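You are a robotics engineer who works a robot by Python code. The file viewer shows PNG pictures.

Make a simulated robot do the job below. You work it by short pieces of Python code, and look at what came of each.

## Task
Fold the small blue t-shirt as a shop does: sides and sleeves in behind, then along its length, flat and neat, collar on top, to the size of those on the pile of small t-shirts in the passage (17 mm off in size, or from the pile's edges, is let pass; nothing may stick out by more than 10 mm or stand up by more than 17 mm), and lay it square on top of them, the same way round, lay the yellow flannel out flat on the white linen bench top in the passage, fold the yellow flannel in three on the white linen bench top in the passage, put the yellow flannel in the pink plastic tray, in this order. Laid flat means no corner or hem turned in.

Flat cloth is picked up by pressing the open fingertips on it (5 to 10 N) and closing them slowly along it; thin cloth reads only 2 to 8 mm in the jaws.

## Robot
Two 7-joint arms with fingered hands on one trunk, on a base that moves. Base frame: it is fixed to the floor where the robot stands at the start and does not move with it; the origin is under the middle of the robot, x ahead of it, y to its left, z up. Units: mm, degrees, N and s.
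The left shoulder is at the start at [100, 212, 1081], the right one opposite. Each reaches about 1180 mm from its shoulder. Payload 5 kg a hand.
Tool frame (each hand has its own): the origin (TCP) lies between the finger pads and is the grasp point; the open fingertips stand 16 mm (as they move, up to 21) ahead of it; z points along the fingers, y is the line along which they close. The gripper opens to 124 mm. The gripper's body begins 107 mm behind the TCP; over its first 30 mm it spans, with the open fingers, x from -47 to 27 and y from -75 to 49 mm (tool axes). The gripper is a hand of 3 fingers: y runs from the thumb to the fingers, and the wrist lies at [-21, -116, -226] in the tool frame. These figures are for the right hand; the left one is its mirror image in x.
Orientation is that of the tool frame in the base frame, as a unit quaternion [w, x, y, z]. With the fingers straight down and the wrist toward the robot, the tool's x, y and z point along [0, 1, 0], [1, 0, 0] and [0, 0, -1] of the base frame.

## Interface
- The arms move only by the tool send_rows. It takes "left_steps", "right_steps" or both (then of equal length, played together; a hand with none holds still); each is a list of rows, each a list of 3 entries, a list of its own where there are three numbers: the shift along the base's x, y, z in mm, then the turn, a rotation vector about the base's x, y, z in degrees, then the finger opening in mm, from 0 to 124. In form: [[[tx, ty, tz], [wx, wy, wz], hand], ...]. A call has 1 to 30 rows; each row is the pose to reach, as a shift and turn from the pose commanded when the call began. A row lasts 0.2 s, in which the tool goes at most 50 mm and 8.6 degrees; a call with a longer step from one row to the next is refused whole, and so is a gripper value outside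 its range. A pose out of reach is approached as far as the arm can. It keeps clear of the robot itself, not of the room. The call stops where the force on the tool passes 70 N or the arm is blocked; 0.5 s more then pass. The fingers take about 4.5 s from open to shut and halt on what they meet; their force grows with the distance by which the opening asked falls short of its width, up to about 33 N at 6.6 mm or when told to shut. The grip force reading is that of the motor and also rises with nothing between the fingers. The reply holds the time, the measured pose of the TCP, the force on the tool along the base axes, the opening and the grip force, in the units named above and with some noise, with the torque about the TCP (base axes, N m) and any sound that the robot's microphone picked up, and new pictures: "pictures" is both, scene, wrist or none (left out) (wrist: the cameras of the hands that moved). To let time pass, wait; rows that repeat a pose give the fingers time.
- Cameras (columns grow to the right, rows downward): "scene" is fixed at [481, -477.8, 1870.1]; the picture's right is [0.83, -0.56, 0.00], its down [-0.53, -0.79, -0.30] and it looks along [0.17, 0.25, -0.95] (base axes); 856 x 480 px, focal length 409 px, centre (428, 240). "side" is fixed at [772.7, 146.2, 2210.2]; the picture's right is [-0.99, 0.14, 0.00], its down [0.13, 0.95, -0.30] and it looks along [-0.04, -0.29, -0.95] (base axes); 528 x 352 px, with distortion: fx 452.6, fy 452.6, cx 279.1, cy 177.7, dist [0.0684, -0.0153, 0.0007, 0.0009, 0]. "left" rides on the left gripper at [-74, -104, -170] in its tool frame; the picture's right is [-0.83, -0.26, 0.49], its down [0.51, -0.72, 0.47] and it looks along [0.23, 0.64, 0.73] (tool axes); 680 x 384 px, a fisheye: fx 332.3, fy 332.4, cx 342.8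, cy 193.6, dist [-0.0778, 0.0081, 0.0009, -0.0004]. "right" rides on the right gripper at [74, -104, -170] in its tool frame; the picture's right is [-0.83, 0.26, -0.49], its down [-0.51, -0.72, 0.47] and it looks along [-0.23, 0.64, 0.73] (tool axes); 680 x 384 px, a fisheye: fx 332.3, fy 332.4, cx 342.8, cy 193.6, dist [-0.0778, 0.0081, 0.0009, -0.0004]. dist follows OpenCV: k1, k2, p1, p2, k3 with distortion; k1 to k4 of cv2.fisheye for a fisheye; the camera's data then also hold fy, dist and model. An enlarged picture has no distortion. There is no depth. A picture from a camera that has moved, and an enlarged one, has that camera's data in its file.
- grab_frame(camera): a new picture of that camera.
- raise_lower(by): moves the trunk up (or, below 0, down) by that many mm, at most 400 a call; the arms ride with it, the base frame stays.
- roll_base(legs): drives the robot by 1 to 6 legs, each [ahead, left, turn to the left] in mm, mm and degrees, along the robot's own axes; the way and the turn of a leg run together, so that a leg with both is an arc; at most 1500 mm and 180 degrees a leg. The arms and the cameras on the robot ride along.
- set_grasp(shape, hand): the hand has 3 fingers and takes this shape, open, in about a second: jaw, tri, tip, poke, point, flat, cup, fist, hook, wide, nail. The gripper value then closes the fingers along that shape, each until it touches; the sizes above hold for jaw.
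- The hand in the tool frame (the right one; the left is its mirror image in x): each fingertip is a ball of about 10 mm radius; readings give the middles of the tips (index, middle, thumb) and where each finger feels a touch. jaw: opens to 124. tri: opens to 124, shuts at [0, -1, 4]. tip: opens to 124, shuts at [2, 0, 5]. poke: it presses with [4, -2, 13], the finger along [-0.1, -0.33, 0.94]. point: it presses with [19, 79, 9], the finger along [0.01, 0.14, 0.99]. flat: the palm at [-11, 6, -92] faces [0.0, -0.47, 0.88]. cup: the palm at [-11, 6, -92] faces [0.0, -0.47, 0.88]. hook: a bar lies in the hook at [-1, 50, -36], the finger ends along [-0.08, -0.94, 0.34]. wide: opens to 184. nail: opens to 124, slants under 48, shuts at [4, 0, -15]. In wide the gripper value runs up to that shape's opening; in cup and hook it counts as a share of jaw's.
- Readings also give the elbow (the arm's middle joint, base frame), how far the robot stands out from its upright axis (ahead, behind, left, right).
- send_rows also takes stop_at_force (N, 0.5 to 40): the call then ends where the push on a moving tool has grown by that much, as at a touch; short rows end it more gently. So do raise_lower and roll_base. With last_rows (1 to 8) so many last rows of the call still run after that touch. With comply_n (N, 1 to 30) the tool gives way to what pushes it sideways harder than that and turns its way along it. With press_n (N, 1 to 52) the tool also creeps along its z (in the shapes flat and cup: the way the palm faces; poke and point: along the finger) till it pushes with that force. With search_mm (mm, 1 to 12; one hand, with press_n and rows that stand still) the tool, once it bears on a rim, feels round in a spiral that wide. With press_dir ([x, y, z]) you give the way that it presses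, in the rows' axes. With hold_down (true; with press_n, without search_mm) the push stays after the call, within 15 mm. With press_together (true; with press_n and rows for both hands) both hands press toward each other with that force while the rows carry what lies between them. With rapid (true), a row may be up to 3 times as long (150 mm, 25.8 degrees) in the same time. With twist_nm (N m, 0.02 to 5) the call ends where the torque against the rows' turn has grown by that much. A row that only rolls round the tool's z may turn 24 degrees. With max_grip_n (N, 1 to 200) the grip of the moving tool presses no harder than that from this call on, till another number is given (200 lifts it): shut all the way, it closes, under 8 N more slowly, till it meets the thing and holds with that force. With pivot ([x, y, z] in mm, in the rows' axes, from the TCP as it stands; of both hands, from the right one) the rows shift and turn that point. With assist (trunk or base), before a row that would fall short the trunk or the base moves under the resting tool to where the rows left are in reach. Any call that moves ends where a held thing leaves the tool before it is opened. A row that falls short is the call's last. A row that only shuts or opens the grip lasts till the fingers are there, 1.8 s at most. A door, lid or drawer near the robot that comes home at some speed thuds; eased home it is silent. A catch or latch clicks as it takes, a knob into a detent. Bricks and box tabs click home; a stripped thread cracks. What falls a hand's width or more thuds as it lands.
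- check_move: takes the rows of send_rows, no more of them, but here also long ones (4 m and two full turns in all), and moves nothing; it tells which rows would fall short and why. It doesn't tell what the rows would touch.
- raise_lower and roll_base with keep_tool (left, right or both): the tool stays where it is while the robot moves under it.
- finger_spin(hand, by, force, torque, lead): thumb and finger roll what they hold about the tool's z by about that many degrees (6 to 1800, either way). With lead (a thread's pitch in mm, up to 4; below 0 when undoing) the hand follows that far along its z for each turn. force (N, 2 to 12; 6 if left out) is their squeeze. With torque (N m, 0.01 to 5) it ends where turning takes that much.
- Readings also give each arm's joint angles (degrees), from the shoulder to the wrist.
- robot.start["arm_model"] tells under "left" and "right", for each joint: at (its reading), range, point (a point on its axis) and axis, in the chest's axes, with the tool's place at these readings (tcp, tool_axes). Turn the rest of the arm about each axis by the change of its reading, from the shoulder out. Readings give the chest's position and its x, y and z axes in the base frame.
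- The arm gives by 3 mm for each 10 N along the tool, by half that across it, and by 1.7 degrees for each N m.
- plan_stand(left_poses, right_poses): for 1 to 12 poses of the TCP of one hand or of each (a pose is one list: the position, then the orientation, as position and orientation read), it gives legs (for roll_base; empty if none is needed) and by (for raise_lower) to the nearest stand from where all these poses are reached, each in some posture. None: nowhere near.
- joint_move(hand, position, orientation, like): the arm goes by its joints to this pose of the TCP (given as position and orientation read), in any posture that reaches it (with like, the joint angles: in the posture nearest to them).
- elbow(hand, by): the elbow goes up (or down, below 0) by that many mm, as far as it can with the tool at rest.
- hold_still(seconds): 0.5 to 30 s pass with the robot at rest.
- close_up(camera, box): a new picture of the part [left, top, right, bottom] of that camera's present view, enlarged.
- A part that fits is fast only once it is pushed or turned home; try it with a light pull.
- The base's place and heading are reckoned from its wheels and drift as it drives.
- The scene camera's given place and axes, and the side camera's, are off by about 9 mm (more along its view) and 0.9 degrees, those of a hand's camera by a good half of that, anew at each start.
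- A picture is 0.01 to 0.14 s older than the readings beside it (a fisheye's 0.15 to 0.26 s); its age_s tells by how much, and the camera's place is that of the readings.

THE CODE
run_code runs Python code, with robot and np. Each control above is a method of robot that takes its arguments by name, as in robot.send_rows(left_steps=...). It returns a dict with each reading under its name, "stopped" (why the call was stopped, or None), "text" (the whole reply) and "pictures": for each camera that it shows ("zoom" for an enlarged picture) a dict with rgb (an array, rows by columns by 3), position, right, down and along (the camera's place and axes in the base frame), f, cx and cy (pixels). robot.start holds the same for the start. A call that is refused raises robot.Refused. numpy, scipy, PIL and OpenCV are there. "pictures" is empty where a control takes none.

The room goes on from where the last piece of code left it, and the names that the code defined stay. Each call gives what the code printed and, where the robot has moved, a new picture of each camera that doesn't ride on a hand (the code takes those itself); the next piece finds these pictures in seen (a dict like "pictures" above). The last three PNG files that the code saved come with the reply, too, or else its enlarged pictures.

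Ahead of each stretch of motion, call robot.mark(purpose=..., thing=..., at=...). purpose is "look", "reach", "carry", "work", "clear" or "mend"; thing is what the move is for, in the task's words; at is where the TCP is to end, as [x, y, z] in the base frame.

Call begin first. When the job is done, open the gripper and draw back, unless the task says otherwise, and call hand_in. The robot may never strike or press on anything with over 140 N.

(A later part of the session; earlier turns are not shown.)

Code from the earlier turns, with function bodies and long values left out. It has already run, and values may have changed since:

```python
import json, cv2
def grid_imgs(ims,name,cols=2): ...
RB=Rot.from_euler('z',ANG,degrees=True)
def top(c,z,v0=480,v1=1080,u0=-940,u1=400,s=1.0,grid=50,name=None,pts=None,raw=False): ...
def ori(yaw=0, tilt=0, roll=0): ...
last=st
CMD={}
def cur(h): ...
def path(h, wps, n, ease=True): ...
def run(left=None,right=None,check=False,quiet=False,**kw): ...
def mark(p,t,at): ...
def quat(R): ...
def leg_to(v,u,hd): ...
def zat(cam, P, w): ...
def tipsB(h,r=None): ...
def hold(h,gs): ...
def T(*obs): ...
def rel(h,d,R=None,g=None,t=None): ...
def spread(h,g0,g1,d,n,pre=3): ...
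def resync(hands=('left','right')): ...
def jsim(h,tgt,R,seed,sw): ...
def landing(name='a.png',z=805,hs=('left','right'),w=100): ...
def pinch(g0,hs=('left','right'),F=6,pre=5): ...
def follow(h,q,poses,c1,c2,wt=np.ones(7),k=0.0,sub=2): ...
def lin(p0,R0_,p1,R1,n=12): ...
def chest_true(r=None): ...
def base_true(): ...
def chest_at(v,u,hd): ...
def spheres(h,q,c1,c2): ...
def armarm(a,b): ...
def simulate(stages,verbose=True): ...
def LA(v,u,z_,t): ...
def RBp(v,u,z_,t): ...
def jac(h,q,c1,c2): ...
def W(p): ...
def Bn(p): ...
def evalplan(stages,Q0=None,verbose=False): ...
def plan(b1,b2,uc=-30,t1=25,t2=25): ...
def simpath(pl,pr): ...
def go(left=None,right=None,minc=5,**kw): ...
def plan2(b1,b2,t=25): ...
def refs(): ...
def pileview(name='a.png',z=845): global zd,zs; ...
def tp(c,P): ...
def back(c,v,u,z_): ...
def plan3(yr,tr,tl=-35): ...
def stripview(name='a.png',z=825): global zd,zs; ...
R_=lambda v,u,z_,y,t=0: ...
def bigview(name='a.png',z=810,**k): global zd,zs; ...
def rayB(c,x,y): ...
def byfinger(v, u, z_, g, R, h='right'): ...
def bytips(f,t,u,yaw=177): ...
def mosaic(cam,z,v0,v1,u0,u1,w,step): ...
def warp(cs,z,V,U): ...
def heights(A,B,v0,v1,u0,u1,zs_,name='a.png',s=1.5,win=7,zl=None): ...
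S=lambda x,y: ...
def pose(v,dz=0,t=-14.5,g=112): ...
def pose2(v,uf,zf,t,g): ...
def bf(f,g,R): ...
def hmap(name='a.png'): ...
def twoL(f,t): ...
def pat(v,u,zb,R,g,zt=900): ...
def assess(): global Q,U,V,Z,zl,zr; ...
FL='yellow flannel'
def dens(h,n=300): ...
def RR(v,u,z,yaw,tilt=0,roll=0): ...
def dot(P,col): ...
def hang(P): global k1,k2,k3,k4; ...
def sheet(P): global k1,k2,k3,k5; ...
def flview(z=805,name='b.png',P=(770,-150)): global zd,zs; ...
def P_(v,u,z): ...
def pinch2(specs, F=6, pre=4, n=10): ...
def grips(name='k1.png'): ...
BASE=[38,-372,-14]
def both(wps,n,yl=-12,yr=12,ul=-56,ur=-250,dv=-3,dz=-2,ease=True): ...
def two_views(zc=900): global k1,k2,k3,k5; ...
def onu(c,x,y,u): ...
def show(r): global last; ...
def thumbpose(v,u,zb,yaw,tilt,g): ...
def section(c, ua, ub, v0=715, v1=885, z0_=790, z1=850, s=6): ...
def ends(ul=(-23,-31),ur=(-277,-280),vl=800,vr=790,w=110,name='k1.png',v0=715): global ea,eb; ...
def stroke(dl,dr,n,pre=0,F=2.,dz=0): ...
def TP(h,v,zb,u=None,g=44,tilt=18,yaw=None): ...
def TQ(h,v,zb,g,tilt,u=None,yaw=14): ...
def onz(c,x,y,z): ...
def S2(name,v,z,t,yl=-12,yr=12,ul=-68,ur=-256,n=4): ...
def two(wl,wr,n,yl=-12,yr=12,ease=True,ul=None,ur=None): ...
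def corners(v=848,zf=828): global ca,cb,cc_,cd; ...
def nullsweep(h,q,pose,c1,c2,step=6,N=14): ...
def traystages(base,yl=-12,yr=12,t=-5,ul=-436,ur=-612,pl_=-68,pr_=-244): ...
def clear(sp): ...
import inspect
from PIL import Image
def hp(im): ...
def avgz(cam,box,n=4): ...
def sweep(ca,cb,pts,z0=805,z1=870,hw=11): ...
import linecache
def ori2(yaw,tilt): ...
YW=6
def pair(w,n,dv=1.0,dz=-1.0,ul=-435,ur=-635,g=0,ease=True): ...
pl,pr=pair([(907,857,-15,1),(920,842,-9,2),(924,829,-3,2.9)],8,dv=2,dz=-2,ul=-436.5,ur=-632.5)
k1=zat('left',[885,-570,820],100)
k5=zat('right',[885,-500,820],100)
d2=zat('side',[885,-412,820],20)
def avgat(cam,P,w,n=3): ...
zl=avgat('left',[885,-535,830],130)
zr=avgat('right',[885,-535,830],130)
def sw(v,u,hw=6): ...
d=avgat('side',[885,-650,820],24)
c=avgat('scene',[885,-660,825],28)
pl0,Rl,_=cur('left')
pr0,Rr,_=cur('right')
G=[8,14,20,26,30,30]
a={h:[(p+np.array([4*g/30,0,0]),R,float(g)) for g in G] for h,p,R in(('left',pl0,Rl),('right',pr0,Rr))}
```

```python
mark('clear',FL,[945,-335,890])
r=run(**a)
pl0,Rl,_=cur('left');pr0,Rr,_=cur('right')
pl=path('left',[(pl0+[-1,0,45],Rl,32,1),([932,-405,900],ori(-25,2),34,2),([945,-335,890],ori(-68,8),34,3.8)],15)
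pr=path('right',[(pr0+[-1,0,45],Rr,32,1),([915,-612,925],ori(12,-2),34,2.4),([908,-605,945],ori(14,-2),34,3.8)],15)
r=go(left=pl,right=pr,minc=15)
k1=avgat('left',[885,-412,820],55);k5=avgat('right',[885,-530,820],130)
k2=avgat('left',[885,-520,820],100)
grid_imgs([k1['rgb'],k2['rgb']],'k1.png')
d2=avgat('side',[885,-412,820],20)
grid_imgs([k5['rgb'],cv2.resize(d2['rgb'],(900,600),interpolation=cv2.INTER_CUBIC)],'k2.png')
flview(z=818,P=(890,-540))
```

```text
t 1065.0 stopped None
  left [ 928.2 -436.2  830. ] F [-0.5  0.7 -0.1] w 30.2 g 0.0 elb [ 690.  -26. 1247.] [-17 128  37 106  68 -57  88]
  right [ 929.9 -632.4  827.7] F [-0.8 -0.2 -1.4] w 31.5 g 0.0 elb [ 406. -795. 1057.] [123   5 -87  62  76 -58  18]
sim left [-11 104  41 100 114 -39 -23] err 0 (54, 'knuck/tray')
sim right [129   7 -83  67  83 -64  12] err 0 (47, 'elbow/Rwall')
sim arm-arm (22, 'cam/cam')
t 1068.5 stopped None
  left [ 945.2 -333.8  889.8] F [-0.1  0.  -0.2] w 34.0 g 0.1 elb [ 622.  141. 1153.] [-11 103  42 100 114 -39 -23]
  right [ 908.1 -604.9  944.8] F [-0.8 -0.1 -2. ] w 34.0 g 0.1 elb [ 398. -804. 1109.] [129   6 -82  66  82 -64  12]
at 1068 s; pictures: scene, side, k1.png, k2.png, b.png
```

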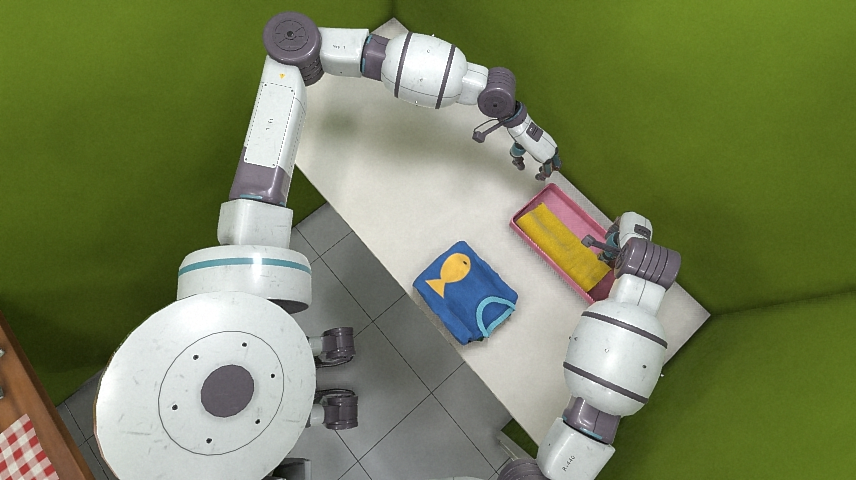

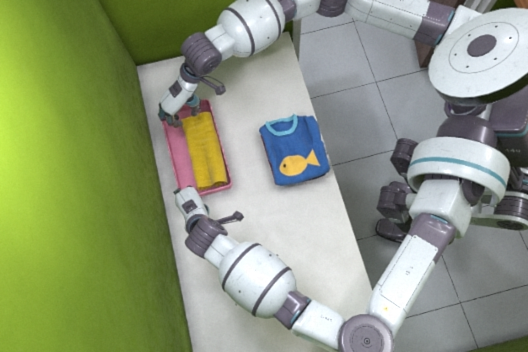

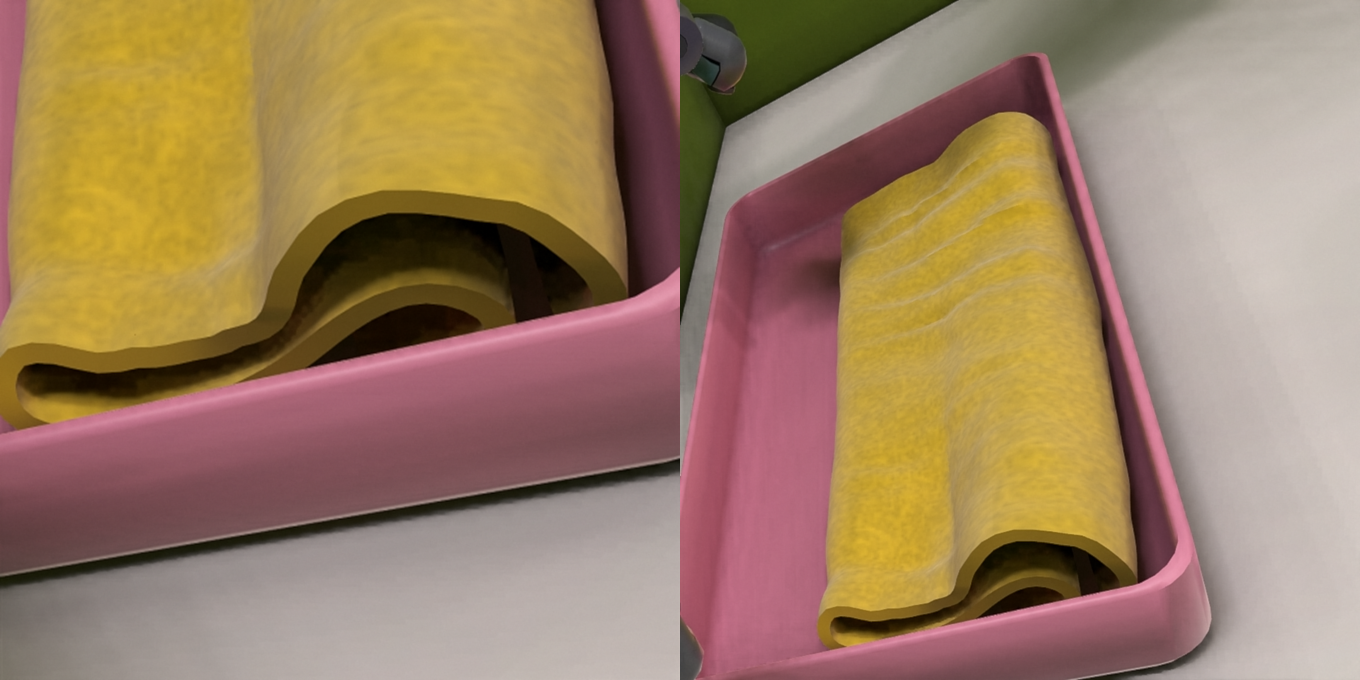

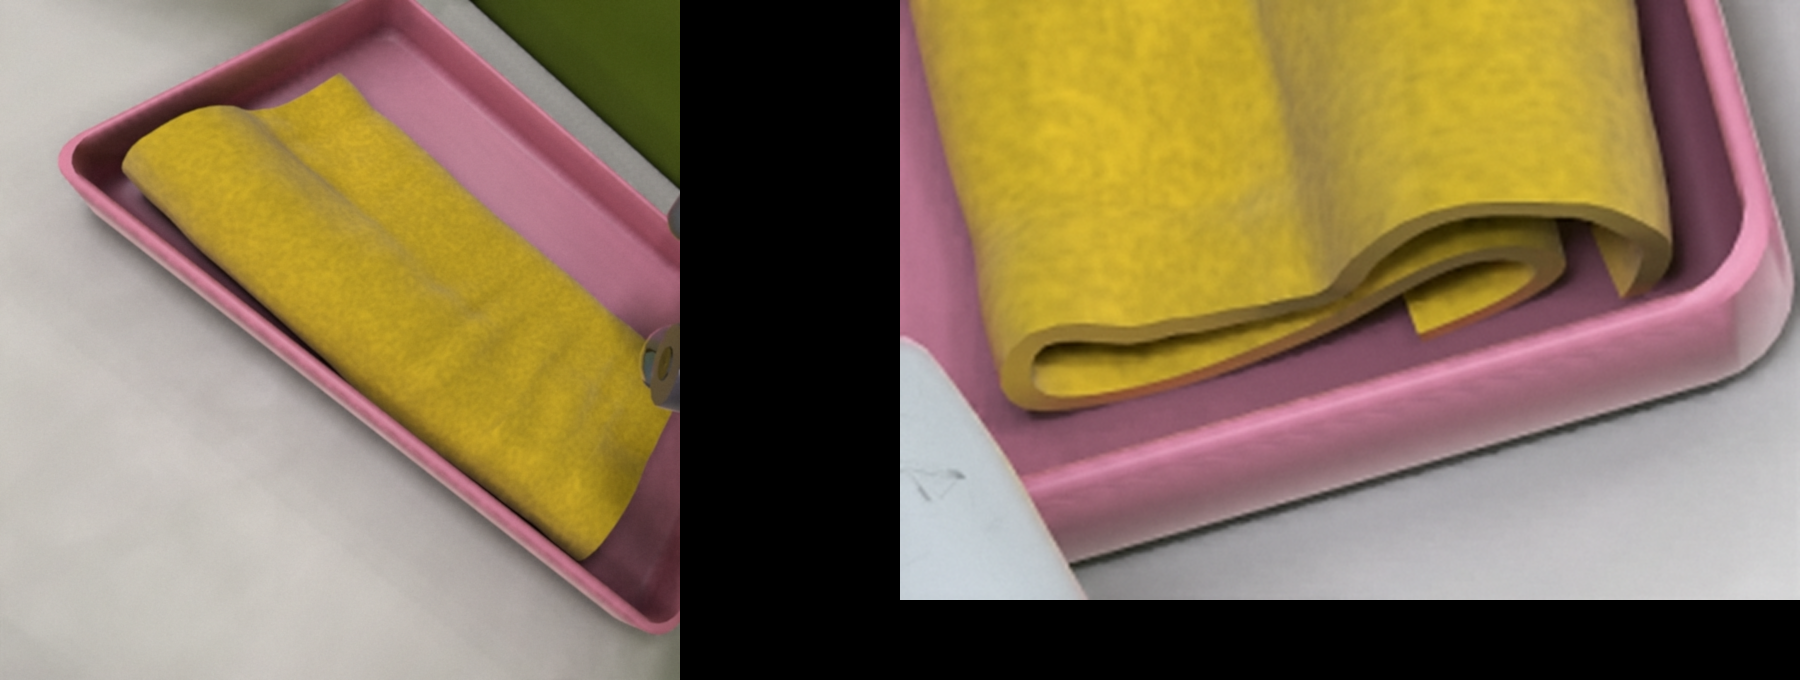

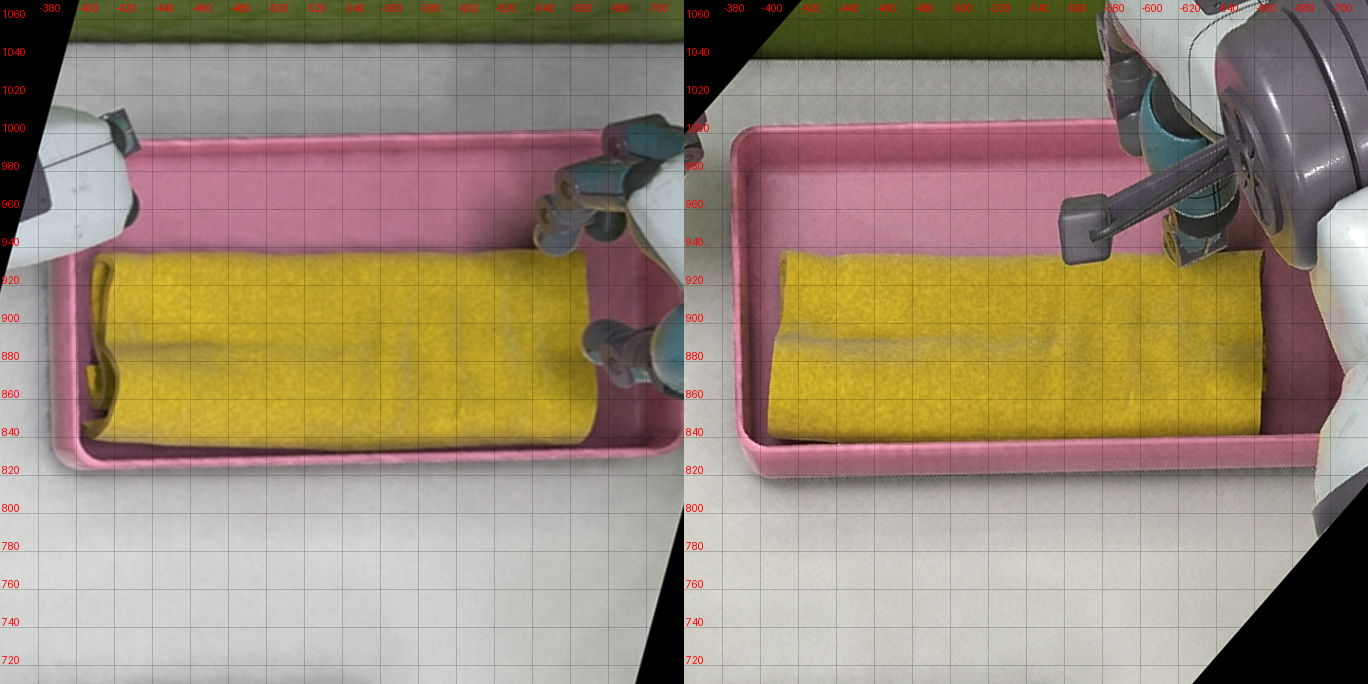

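```python
out=''
for i in range(366,386):
    s=''.join(linecache.getlines('code%d'%i))
    s='\n'.join(l for l in s.split('\n') if not l.startswith(('k1=','grid_imgs','flview','Image.','print(tips','c=zat','d=zat','a=zat','ims=')))
    out+='## %d\n'%i+s[:620]+'\n'
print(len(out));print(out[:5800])
```

```text
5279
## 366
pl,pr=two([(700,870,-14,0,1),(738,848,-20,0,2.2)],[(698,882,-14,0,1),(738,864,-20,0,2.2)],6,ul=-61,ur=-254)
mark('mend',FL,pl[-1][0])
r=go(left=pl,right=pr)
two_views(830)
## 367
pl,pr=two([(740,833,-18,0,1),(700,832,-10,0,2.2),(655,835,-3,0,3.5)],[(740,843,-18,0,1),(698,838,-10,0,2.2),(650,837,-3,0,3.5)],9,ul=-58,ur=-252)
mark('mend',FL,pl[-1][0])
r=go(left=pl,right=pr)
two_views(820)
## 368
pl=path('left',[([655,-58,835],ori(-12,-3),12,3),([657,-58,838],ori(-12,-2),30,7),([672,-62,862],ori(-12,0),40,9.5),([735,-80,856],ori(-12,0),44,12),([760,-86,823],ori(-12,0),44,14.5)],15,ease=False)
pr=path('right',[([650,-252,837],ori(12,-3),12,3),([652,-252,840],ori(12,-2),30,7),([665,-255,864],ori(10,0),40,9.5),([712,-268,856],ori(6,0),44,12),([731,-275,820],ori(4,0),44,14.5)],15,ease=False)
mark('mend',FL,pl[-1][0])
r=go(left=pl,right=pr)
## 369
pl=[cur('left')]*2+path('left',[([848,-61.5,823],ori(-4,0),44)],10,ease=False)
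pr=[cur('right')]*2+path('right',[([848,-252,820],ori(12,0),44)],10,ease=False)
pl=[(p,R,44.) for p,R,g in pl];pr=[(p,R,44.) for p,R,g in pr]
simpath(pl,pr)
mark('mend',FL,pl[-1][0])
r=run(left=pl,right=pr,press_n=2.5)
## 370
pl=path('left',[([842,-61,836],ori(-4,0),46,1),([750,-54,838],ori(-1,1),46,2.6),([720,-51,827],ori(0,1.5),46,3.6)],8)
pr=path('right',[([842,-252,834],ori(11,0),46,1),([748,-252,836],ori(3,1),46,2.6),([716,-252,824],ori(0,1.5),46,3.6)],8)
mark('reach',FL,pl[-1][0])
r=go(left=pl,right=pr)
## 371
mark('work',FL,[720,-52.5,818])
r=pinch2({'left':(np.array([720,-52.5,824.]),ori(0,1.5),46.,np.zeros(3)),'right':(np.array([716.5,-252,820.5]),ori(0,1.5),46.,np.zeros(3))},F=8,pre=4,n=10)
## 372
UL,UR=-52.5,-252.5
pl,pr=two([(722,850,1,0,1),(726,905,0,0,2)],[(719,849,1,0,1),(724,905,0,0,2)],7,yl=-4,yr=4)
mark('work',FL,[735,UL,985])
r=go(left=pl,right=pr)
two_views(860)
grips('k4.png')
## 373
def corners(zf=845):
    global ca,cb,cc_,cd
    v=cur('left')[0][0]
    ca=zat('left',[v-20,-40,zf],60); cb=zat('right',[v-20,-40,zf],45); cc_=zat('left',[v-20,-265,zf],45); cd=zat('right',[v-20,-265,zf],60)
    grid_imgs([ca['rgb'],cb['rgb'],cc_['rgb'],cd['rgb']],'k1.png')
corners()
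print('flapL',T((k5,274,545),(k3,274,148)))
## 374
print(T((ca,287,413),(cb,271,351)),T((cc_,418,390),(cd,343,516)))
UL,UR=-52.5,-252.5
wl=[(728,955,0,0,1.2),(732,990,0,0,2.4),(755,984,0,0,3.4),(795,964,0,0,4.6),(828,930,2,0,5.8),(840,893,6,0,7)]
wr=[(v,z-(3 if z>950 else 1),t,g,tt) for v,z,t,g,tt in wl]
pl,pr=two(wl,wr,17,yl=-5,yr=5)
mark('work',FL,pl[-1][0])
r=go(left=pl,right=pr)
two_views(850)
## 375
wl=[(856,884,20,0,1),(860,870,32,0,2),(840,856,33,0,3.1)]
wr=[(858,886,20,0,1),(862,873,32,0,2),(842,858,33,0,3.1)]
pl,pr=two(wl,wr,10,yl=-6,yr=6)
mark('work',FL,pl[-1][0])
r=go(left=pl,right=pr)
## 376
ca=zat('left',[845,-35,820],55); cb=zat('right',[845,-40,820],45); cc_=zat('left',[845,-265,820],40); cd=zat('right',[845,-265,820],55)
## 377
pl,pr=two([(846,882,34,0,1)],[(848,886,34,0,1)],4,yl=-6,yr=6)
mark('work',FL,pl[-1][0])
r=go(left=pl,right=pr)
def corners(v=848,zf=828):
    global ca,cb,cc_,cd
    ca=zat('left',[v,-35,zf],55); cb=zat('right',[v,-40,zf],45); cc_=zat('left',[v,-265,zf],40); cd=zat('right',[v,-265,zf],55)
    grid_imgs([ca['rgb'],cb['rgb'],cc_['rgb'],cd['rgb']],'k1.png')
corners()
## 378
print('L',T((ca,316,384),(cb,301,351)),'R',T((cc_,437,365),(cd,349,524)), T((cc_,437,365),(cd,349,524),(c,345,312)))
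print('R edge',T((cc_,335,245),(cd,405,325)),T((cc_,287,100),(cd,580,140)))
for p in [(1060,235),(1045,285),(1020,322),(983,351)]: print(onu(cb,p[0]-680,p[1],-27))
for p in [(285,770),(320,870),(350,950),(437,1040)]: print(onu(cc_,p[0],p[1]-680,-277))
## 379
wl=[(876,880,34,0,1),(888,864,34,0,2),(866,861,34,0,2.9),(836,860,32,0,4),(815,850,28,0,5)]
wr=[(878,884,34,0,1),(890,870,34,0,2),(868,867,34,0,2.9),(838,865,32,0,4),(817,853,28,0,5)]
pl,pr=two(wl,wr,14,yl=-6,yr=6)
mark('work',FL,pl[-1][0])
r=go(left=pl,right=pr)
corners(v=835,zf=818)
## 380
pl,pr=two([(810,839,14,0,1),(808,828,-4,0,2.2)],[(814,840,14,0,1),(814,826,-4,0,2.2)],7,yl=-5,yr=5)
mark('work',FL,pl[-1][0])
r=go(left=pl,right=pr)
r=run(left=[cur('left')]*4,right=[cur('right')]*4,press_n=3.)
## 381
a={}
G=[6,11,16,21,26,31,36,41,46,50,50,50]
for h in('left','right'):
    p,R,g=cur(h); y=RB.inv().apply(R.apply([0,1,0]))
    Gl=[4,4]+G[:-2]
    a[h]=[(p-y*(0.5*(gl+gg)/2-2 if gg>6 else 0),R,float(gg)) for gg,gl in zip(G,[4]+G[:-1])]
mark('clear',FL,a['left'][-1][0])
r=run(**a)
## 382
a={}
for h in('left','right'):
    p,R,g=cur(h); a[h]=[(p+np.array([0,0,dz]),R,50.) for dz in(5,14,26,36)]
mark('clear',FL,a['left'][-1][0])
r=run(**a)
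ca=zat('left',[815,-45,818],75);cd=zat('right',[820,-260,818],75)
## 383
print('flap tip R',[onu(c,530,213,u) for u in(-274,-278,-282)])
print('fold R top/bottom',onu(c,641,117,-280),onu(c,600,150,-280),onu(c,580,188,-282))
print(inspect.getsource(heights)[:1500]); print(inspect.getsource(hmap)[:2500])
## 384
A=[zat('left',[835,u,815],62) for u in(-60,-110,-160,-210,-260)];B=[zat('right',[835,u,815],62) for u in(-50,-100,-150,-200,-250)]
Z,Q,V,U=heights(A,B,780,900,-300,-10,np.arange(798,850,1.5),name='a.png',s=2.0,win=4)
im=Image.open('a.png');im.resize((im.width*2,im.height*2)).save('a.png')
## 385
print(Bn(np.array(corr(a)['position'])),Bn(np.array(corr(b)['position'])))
at 1068 s; pictures: none, as the robot has not moved
```

```python
print(out[5800:])
```

```text
at 1068 s; pictures: none, as the robot has not moved
```

```python
out=''
for i in range(312,366):
    s=''.join(linecache.getlines('code%d'%i))
    if not ('go(' in s or 'run(' in s or 'pinch2(' in s or 'stroke(' in s): continue
    s='\n'.join(l for l in s.split('\n') if not l.startswith(('k1=','grid_imgs','flview','Image.','print(','c=zat','d=zat','a=zat','ims=','r=go','two_views','grips','simpath')))
    out+='## %d\n'%i+s[:520]+'\n'
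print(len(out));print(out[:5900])
```

```text
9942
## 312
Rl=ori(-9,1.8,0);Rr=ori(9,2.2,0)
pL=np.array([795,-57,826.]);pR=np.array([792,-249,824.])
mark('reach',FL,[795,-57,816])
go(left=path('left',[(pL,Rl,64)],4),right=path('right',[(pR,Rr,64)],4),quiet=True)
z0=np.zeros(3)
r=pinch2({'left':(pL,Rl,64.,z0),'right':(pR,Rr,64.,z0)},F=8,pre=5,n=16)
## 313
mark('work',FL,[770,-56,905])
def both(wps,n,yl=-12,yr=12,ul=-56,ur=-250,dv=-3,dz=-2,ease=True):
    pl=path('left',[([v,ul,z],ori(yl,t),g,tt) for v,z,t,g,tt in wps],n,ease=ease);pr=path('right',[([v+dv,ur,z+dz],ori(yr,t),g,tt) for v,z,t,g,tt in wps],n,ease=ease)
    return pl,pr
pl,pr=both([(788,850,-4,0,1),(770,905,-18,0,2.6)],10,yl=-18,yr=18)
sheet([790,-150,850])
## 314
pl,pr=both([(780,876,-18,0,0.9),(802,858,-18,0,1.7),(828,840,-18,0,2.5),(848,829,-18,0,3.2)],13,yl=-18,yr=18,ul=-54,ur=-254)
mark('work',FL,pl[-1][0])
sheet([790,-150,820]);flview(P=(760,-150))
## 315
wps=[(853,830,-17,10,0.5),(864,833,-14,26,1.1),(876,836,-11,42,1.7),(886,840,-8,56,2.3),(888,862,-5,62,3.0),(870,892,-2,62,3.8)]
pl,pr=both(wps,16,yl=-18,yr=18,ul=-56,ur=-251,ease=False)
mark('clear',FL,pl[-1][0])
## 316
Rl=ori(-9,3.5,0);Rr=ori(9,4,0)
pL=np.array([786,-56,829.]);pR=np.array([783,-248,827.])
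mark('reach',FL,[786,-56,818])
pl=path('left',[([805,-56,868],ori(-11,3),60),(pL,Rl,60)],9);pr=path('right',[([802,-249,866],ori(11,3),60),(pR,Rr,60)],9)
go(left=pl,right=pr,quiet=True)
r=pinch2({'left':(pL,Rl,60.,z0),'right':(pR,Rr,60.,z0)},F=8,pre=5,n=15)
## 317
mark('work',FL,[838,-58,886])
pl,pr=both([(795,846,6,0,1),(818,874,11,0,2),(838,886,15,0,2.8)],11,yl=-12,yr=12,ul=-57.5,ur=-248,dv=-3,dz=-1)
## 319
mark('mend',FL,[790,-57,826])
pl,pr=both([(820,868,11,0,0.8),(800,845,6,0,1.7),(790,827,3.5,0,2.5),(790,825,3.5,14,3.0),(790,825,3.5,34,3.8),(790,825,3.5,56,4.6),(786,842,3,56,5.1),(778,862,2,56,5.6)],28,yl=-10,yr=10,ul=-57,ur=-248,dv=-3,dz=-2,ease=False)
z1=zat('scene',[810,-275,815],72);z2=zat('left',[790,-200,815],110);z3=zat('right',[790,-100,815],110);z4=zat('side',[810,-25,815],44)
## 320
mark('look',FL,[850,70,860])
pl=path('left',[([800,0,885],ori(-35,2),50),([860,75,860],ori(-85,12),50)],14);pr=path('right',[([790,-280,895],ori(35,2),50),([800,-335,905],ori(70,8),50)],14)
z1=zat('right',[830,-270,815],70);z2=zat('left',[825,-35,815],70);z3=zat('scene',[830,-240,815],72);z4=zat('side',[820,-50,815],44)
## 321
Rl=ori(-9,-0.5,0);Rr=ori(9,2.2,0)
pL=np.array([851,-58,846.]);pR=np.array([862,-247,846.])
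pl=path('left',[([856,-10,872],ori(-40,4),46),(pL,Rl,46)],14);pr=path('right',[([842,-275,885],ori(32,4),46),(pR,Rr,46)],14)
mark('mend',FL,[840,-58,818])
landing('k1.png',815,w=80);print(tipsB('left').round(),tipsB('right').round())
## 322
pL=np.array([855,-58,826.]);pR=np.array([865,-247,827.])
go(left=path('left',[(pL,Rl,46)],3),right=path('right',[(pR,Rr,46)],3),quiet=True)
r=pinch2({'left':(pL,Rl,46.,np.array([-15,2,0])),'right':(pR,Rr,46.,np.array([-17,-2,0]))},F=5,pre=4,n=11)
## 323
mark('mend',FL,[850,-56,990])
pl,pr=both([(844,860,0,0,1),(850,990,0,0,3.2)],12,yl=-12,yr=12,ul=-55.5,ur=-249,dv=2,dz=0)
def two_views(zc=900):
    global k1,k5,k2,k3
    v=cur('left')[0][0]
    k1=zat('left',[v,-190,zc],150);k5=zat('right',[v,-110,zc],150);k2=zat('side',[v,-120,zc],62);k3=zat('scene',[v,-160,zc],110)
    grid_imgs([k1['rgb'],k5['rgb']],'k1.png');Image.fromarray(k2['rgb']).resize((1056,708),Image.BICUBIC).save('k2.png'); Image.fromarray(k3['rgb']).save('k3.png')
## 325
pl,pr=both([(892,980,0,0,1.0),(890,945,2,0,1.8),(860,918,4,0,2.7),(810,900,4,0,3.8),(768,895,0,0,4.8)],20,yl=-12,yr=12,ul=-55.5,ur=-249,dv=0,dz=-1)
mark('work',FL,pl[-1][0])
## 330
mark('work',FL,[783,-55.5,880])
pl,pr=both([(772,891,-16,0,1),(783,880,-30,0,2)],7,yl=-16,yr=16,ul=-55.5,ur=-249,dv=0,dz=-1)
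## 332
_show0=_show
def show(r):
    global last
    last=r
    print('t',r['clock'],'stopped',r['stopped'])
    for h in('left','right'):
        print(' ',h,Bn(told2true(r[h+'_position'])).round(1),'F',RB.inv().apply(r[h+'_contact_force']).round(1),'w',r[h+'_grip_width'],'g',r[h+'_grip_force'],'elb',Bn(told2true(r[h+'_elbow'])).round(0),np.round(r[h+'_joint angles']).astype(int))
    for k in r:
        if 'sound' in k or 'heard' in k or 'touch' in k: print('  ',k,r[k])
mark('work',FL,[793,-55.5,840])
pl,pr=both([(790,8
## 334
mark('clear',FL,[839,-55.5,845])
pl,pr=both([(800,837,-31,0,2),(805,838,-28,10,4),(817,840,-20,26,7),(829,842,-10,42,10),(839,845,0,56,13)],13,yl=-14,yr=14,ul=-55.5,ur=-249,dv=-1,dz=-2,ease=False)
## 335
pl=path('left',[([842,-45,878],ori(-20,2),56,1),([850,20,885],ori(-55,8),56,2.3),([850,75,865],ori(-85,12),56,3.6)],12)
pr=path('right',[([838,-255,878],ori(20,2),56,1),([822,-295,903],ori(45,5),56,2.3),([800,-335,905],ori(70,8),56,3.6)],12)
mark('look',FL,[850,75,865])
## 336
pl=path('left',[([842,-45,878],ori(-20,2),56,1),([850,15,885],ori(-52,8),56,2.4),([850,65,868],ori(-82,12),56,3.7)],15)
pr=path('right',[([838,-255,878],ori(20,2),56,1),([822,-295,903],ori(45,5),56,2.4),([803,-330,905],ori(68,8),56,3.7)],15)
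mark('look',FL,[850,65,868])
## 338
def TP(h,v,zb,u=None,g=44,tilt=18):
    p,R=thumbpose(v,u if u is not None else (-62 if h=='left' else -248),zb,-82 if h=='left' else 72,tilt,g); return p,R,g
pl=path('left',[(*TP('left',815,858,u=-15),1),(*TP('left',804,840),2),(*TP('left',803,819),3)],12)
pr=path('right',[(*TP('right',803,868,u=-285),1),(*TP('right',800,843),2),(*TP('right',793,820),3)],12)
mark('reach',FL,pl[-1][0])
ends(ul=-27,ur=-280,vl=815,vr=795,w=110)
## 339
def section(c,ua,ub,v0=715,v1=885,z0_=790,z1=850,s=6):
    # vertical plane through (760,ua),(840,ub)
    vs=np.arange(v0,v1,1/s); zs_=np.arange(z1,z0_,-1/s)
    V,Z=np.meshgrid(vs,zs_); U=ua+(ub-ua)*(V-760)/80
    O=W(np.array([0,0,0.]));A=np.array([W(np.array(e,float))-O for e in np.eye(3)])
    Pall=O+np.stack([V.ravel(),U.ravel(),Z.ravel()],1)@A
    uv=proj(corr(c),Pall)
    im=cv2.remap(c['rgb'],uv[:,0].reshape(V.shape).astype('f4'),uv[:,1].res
at 1068 s; pictures: none, as the robot has not moved
```

```python
def R2(v,u,z,yaw,tilt): return (np.array([v,u,z],float),ori2(yaw,tilt))
def ST(name,v,z,t,ul=-55,ur=-249,yw=6,n=4,**k): return dict(name=name,left=R2(v,ul,z,-yw,t),right=R2(v,ur,z,yw,t),n=n,**k)
st=[ST('above',926,870,-2,-438,-632),ST('pinch',915,825,-6,-438,-632,n=2),ST('up',900,990,-6,-420,-614),ST('over',800,990,-6,-150,-344),ST('touch',660,925,-12),ST('lay',770,826,-4),
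    ST('strokestart',665,822,0),ST('strokeend',900,822,0),ST('flatpinch',725,820,1),ST('hang',732,990,0),ST('far',888,864,34),ST('back',815,850,28),ST('down',808,828,-4),ST('pick',838,822,-4)]
print(evalplan(st,verbose=True)[:2]);print(base_true())
```

```text
above arm-arm (21, 'cam/cam')
     l [-11 130  34 107  71 -57  88] err 0 (61, 'knuck/back') elb [ 676  -25 1277]
     r [125   6 -86  64  76 -60  20] err 0 (47, 'elbow/Rwall') elb [ 401 -803 1075]
pinch arm-arm (21, 'cam/cam')
     l [-15 130  34 106  73 -54  88] err 0 (40, 'knuck/tray') elb [ 687  -34 1260]
     r [123   5 -87  63  77 -61  19] err 0 (40, 'knuck/tray') elb [ 404 -798 1057]
up arm-arm (21, 'cam/cam')
     l [  0 127  37 106  86 -66  76] err 0 (75, 'knuck/back') elb [ 642   14 1312]
     r [133   5 -82  64  83 -71  20] err 0 (50, 'elbow/Rwall') elb [ 402 -795 1143]
over arm-arm (21, 'cam/cam')
     l [  38   71   33  127   66 -111   48] err 0 (71, 'elbow/bench') elb [554 187 944]
     r [137  -4 -84  86  77 -75  53] err 0 (59, 'elbow/Rwall') elb [ 439 -724 1177]
touch arm-arm (21, 'cam/cam')
     l [   1   56   72  141   75 -113   42] err 0 (31, 'elbow/bench') elb [395 245 878]
     r [136  -7 -87 103  76 -80  72] err 0 (119, 'elbow/Rwall') elb [ 452 -701 1163]
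lay arm-arm (21, 'cam/cam')
     l [ -1  53  56 133  55 -91  35] err 0 (50, 'elbow/Lwall') elb [377 241 860]
     r [129 -11 -95  91  62 -69  69] err 0 (81, 'knuck/bench') elb [ 470 -673 1104]
strokestart arm-arm (21, 'cam/cam')
     l [  19   30   59  143   45 -110   16] err 32 (-29, 'barrel/bench') elb [330 110 697]
     r [131  -7 -97 111  54 -75  84] err 0 (65, 'knuck/pile') elb [ 455 -710 1112]
strokeend arm-arm (21, 'cam/cam')
     l [ 34  46  39 116  39 -98  17] err 0 (-54, 'elbow/bench') elb [477 117 762]
     r [128 -20 -96  68  64 -60  55] err 0 (68, 'palm/pile') elb [ 488 -607 1088]
flatpinch arm-arm (21, 'cam/cam')
     l [  20   33   54  141   42 -107   18] err 0 (-49, 'fore0/bench') elb [355 114 706]
     r [131  -9 -98 102  55 -70  79] err 0 (67, 'palm/pile') elb [ 461 -695 1113]
hang arm-arm (21, 'cam/cam')
     l [  14   60   67  137   67 -112   37] err 0 (-25, 'fore0/bench') elb [456 223 884]
     r [141  -8 -85  98  70 -76  70] err 0 (97, 'knuck/pile') elb [ 447 -691 1203]
far arm-arm (21, 'cam/cam')
     l [ 12  39  47 132  24 -62  25] err 0 (-37, 'barrel/bench') elb [346 167 750]
     r [ 128  -13 -103   91   16  -61   92] err 0 (60, 'barrel/pile') elb [ 473 -666 1091]
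back arm-arm (21, 'cam/cam')
     l [  6  36  52 140  29 -69  25] err 0 (-36, 'barrel/bench') elb [298 176 750]
     r [ 129  -10 -103  101   22  -67   92] err 0 (63, 'barrel/pile') elb [ 465 -688 1099]
down arm-arm (21, 'cam/cam')
     l [  9  54  50 127  53 -94  32] err 0 (-9, 'barrel/bench') elb [411 217 838]
     r [132 -14 -98  84  67 -65  65] err 0 (79, 'palm/pile') elb [ 476 -652 1123]
pick arm-arm (21, 'cam/cam')
     l [ 11  56  47 123  52 -91  31] err 0 (10, 'elbow/bench') elb [429 216 849]
     r [131 -16 -98  78  68 -63  61] err 0 (77, 'knuck/bench') elb [ 481 -636 1114]
((-54, 'strokeend left elbow/bench'), 32)
(array([  60.05682516, -284.97422296,    0.        ]), np.float64(-28.0))
at 1068 s; pictures: none, as the robot has not moved
```

```python
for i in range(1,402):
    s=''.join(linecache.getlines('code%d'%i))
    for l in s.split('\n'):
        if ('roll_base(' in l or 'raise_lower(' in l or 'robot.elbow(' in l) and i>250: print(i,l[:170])
pre=[ST('above',926,870,-2,-438,-632,n=10),ST('pinch',915,825,-6,-438,-632,n=2),ST('up',900,990,-6,-420,-614,n=8)]
post=[ST('touch',680,925,-12,n=10),ST('lay',790,826,-4,n=6),ST('strokestart',690,822,0,n=6),ST('strokeend',900,822,0,n=10),ST('flatpinch',725,820,1,n=10),ST('hang',732,990,0,n=8),ST('far',888,864,34,n=10),ST('back',815,850,28),ST('down',808,828,-4,n=6),ST('pick',838,822,-4)]
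print(evalplan(pre+[ST('over',820,990,-6,n=24)]+post,verbose=True)[:2])
```

```text
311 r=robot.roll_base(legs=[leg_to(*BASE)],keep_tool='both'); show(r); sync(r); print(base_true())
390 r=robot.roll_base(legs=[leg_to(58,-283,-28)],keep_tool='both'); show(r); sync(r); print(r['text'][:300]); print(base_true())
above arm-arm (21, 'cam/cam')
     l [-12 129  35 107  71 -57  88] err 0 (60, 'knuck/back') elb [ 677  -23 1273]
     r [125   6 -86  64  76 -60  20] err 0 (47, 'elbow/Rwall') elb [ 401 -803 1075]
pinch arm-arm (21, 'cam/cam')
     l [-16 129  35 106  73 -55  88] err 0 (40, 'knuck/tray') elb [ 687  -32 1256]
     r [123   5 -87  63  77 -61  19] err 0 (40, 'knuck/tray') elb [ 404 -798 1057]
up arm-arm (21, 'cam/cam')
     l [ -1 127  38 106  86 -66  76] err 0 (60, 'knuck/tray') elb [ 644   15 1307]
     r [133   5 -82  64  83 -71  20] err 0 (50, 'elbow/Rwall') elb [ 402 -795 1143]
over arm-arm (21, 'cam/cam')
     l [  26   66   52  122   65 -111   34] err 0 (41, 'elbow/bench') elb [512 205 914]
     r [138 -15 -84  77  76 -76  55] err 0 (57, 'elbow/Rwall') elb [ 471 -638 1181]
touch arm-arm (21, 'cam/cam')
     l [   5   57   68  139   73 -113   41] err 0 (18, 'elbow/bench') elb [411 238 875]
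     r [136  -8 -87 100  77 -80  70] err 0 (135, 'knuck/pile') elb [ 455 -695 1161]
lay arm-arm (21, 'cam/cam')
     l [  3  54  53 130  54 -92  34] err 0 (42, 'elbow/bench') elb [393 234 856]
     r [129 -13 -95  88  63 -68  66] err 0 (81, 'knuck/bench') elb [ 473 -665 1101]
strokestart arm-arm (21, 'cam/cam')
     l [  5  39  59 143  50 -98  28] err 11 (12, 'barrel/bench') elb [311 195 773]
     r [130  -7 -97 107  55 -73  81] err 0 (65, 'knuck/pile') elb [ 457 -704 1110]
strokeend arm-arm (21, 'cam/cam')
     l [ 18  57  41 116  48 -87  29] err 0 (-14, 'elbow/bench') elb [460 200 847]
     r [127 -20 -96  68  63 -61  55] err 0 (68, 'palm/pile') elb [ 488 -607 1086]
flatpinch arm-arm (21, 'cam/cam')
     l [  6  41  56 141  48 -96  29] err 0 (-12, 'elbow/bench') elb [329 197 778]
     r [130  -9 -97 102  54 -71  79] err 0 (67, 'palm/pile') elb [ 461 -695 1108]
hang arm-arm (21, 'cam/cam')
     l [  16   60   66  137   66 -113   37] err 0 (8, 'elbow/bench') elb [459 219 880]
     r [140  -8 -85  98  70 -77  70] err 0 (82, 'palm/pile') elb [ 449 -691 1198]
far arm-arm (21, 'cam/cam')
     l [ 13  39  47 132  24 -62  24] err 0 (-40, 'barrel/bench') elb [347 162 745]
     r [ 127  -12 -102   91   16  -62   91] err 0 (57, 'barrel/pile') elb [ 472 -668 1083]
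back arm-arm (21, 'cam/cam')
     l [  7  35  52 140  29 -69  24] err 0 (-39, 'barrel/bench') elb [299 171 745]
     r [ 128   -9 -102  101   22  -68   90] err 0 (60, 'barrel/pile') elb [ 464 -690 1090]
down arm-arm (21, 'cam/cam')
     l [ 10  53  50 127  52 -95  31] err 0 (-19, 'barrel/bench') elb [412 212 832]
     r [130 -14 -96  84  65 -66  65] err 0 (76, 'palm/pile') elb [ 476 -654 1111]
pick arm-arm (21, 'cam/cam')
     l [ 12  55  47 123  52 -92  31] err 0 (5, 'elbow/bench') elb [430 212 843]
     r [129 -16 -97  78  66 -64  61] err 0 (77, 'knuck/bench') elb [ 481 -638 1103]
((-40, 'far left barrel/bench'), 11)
at 1068 s; pictures: none, as the robot has not moved
```

```python
print(BASE);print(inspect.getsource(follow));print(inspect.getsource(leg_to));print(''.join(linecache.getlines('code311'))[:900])
def brief(st):
    import io,contextlib
    f=io.StringIO()
    with contextlib.redirect_stdout(f): w=evalplan(st,verbose=True)
    L=f.getvalue().split('\n')
    for i in range(0,len(L)-2,3): print(L[i].split()[0].ljust(11),L[i+1].strip(),'|',L[i+2].strip()[:70])
    print(w[:2])
brief(pre+[ST('mid',860,990,-6,-250,-444,n=10),ST('over',820,990,-6,n=16,base=list(BASE))]+post)
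```

```text
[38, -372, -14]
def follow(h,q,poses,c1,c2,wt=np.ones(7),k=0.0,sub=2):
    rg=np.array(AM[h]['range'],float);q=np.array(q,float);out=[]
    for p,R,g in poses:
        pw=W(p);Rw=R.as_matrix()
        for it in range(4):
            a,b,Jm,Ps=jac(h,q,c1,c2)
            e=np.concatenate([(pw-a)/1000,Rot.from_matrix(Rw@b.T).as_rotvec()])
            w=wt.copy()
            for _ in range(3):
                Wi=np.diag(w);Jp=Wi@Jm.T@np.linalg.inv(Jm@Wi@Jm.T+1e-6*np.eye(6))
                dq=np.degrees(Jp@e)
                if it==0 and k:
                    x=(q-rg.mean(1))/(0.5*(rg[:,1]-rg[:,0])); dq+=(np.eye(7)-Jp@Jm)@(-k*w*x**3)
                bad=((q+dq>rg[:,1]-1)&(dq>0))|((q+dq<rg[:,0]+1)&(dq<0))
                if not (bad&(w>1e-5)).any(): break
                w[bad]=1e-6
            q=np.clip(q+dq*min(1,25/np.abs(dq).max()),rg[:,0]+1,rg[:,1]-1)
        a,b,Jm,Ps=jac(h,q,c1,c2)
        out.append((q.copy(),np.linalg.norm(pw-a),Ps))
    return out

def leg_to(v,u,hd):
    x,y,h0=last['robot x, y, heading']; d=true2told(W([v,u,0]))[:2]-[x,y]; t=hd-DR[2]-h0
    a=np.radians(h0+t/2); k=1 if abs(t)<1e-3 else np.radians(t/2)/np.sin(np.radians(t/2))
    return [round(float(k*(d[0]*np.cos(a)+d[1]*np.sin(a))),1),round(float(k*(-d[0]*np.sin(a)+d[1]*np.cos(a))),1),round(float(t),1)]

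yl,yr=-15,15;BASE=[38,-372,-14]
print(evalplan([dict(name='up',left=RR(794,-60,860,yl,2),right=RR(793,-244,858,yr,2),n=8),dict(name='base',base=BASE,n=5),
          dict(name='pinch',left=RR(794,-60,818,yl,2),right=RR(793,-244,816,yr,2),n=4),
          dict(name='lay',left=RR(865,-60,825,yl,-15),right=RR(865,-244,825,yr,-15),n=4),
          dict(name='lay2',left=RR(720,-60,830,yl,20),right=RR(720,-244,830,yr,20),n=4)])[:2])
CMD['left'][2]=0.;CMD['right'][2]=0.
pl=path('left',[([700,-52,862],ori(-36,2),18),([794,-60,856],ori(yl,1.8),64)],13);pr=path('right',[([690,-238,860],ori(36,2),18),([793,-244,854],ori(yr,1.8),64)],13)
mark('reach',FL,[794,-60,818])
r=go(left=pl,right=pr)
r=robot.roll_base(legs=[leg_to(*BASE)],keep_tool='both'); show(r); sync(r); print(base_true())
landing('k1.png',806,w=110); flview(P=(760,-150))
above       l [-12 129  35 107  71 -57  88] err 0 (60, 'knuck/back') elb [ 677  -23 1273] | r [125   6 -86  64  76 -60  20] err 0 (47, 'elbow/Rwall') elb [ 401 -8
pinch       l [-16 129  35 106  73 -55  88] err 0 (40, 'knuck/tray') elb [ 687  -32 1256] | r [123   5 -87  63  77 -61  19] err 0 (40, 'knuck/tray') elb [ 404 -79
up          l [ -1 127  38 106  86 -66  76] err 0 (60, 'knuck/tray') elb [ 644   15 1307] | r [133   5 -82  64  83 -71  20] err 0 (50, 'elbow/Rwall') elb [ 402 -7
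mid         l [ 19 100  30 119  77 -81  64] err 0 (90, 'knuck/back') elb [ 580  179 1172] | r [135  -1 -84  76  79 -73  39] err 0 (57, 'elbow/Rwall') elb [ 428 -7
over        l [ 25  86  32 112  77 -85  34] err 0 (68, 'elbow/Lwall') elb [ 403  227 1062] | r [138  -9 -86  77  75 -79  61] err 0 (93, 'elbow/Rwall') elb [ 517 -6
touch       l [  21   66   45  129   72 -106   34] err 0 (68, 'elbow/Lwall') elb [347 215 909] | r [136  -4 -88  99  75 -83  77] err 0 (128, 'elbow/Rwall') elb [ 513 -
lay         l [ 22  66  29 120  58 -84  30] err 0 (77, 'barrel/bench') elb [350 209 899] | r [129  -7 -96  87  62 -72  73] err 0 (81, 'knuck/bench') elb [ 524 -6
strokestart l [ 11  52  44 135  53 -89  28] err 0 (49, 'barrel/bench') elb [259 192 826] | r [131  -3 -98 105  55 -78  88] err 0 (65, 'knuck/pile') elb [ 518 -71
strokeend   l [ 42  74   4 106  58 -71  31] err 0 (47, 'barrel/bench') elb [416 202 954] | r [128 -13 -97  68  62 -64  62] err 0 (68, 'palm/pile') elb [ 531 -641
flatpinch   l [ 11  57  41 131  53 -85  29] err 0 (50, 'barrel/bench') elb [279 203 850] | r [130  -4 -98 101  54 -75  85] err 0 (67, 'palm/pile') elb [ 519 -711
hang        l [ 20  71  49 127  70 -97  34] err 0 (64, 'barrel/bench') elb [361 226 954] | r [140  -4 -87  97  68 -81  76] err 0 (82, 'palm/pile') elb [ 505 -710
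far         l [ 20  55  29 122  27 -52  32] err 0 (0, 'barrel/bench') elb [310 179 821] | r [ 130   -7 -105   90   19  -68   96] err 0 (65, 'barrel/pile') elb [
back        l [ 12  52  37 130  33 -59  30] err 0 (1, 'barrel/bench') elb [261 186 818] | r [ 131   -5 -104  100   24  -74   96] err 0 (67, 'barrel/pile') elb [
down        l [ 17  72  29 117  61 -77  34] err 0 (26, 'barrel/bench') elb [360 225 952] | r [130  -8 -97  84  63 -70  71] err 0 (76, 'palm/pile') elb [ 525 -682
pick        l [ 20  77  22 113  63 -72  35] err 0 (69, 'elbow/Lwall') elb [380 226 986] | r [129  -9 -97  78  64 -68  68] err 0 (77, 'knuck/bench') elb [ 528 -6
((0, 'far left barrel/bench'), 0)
at 1068 s; pictures: none, as the robot has not moved
```

```python
for base in (list(BASE),[60,-285,-28],[48,-335,-20]):
    w,E,Q=evalplan(pre+[ST('mid',860,990,-6,-250,-444,n=10),ST('over',820,990,-6,n=16,base=base)])
    c1,c2=chest_at(*base)
    print(base,w)
    for x in nullsweep('left',Q['left'],R2(820,-55,990,-6,-6),c1,c2,step=8,N=14)[::2]: print('   ',x[0],x[1].round().astype(int),x[2],x[3])
```

```text
[38, -372, -14] (40, 'pinch left knuck/tray')
    -14 [-55  88 110 112  80 -81  35] (63, 'elbow/Lwall') [ 393.  232. 1094.]
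    -12 [-44  88  99 112  79 -81  35] (64, 'elbow/Lwall') [ 394.  231. 1091.]
    -10 [-32  88  88 112  79 -82  34] (64, 'elbow/Lwall') [ 395.  231. 1088.]
    -8 [-21  88  76 112  79 -82  34] (64, 'elbow/Lwall') [ 396.  231. 1084.]
    -6 [ -9  88  65 112  79 -83  34] (65, 'elbow/Lwall') [ 397.  230. 1081.]
    -4 [  2  87  54 112  78 -83  34] (66, 'elbow/Lwall') [ 398.  229. 1077.]
    -2 [ 14  87  43 112  78 -84  34] (67, 'elbow/Lwall') [ 400.  228. 1071.]
    1 [ 31  85  27 112  76 -86  33] (70, 'elbow/Lwall') [ 405.  225. 1056.]
    3 [ 43  82  18 112  74 -90  33] (76, 'elbow/Lwall') [ 414.  219. 1031.]
    5 [ 53  75  14 112  70 -97  30] (95, 'elbow/Lwall') [434. 200. 984.]
    7 [  59   67   14  112   63 -106   26] (61, 'elbow/bench') [461. 167. 930.]
[60, -285, -28] (40, 'pinch left knuck/tray')
    -14 [-60  71 114 122  81 -81  43] (14, 'elbow/Lwall') [ 429.  281. 1110.]
    -12 [-48  72 105 122  79 -85  42] (17, 'elbow/Lwall') [ 439.  278. 1080.]
    -10 [-35  73  96 122  77 -89  41] (22, 'elbow/Lwall') [ 449.  273. 1053.]
    -8 [-23  73  86 122  75 -93  40] (29, 'elbow/Lwall') [ 459.  266. 1027.]
    -6 [-11  73  77 122  73 -97  39] (38, 'elbow/Lwall') [ 469.  257. 1002.]
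    -4 [   1   71   68  122   71 -101   38] (50, 'elbow/Lwall') [481. 245. 976.]
    -2 [  13   69   59  122   68 -105   36] (67, 'elbow/Lwall') [495. 228. 947.]
[48, -335, -20] (40, 'pinch left knuck/tray')
    -14 [-57  81 111 116  80 -81  38] (41, 'elbow/Lwall') [ 409.  254. 1098.]
    -12 [-45  81 101 116  79 -83  38] (43, 'elbow/Lwall') [ 414.  252. 1083.]
    -10 [-33  81  91 116  78 -85  38] (45, 'elbow/Lwall') [ 419.  250. 1070.]
    -8 [-21  81  80 116  77 -87  37] (47, 'elbow/Lwall') [ 423.  248. 1056.]
    -6 [ -9  81  70 116  76 -89  37] (51, 'elbow/Lwall') [ 428.  244. 1042.]
    -4 [  3  80  60 116  74 -92  36] (55, 'elbow/Lwall') [ 435.  240. 1026.]
    -2 [ 15  78  50 116  73 -95  35] (62, 'elbow/Lwall') [ 443.  233. 1006.]
    1 [  33   73   37  116   69 -101   33] (83, 'elbow/Lwall') [462. 212. 964.]
    3 [  44   68   31  116   64 -107   30] (52, 'elbow/bench') [482. 186. 925.]
at 1068 s; pictures: none, as the robot has not moved
```

```python
c1,c2=chest_true()
w,E,Q=evalplan(pre[:1])
S=nullsweep('left',Q['left'],R2(926,-438,870,-6,-2),c1,c2,step=6,N=10)
for x in S: print('   ',x[0],x[1].round().astype(int),x[2],x[3])
def evalfrom(q,st,verbose=False):
    return evalplan(st,Q0={'left':q,'right':Q['right']},verbose=verbose)
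for x in S[::3]:
    for base in (list(BASE),[60,-285,-28]):
        st=pre[1:]+[ST('mid',860,990,-6,-250,-444,n=10),ST('over',820,990,-6,n=16,base=base)]
        w,E,Q2=evalfrom(x[1],st);w2,E2,Q3=evalfrom(x[1],st+post)
        print(x[0],base,Q2['left'].round().astype(int),w2,E2,Q3['left'].round().astype(int))
```

```text
-10 [-43 118  78 107  60 -77  78] (67, 'knuck/back') [ 701.   21. 1123.]
    -9 [-39 118  74 107  61 -76  79] (67, 'knuck/back') [ 700.   20. 1136.]
    -8 [-36 119  69 107  62 -74  80] (67, 'knuck/back') [ 699.   18. 1150.]
    -7 [-32 119  65 107  63 -72  81] (67, 'knuck/back') [ 697.   16. 1163.]
    -6 [-29 120  60 107  64 -71  82] (67, 'knuck/back') [ 696.   13. 1177.]
    -5 [-26 121  56 107  65 -69  83] (67, 'knuck/back') [ 694.    9. 1192.]
    -4 [-23 122  52 107  66 -67  83] (67, 'knuck/back') [ 691.    5. 1207.]
    -3 [-20 124  48 107  67 -65  84] (67, 'knuck/back') [ 689.   -0. 1223.]
    -2 [-17 125  43 107  69 -62  85] (67, 'knuck/back') [ 685.   -7. 1239.]
    -1 [-14 127  39 107  70 -60  87] (67, 'knuck/back') [ 682.  -14. 1256.]
    1 [ -9 131  31 107  72 -55  89] (67, 'knuck/back') [ 672.  -34. 1291.]
    2 [ -7 134  27 107  74 -52  90] (67, 'knuck/back') [ 667.  -46. 1308.]
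    3 [ -6 137  24 107  75 -49  91] (67, 'knuck/back') [ 661.  -59. 1326.]
    4 [ -4 139  20 107  77 -46  92] (67, 'knuck/back') [ 654.  -74. 1342.]
    5 [ -3 142  17 107  78 -42  93] (67, 'knuck/back') [ 646.  -91. 1359.]
-10 [38, -372, -14] [-30  88  85 112  79 -82  34] (29, 'strokestart left elbow/Lwall') 0 [-40  86  74 113  68 -61  40]
-10 [60, -285, -28] [-27  73  89 122  76 -92  41] (-13, 'strokeend left elbow/Lwall') 12 [-48  70  82 123  63 -65  48]
-7 [38, -372, -14] [-16  88  71 112  79 -83  34] (37, 'strokeend left elbow/Lwall') 0 [-25  86  60 113  67 -62  40]
-7 [60, -285, -28] [-12  73  78 122  73 -96  39] (11, 'down left elbow/Lwall') 12 [-23  67  65 123  61 -74  43]
-4 [38, -372, -14] [  0  87  57 112  78 -83  34] (40, 'pinch left knuck/tray') 0 [ -8  84  44 113  67 -64  39]
-4 [60, -285, -28] [   3   71   66  122   70 -101   38] (-24, 'far left barrel/bench') 11 [  5  59  49 123  55 -88  34]
-1 [38, -372, -14] [ 18  87  39 112  78 -85  34] (40, 'pinch left knuck/tray') 0 [ 37 108 -19 113  75 -41  49]
-1 [60, -285, -28] [  20   68   55  122   66 -108   35] (-39, 'far left barrel/bench') 11 [ 12  55  47 123  52 -92  31]
3 [38, -372, -14] [ 58 104 -14 112  88 -66  36] (40, 'pinch left knuck/tray') 0 [ 55  99 -29 113  71 -52  44]
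3 [60, -285, -28] [ 79 123 -42 122  92 -58  45] (-11, 'back left elbow/Lwall') 12 [103 111 -77 123  66 -55  53]
at 1068 s; pictures: none, as the robot has not moved
```

```python
pl=path('left',[([935,-400,888],ori(-32,2),34,1.5),([926,-436,862],ori2(-YW,-2),34,2.8),([925,-438,829],ori2(-YW,-3),34,3.7)],16)
pr=path('right',[([918,-622,900],ori(10,-2),34,1.5),([925,-631,862],ori2(YW,-2),34,2.8),([926,-632,827],ori2(YW,-3),34,3.7)],16)
mark('mend',FL,[911,-438,824])
r=go(left=pl,right=pr,minc=10)
print(tipsB('left').round(),tipsB('right').round())
k1=zat('left',[920,-610,820],100);k5=zat('right',[920,-465,820],100)
grid_imgs([k1['rgb'],k5['rgb']],'k1.png')
```

```text
sim left [-15 130  34 106  69 -55  90] err 0 (45, 'knuck/tray')
sim right [123   6 -87  63  75 -58  19] err 0 (43, 'knuck/tray')
sim arm-arm (21, 'cam/cam')
t 1072.1 stopped None
  left [ 924.7 -438.8  829.4] F [-0.3  0.6 -0.1] w 34.0 g 0.0 elb [ 688.  -30. 1253.] [-16 129  36 106  68 -56  90]
  right [ 926.3 -632.9  827.5] F [-1.1 -0.2 -1.3] w 34.0 g 0.0 elb [ 403. -798. 1056.] [123   5 -87  63  76 -58  18]
[[ 949. -450.  823.]
 [ 953. -426.  823.]
 [ 897. -436.  828.]] [[ 950. -622.  821.]
 [ 955. -645.  820.]
 [ 898. -636.  825.]]
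at 1072 s; pictures: scene, side, k1.png
```

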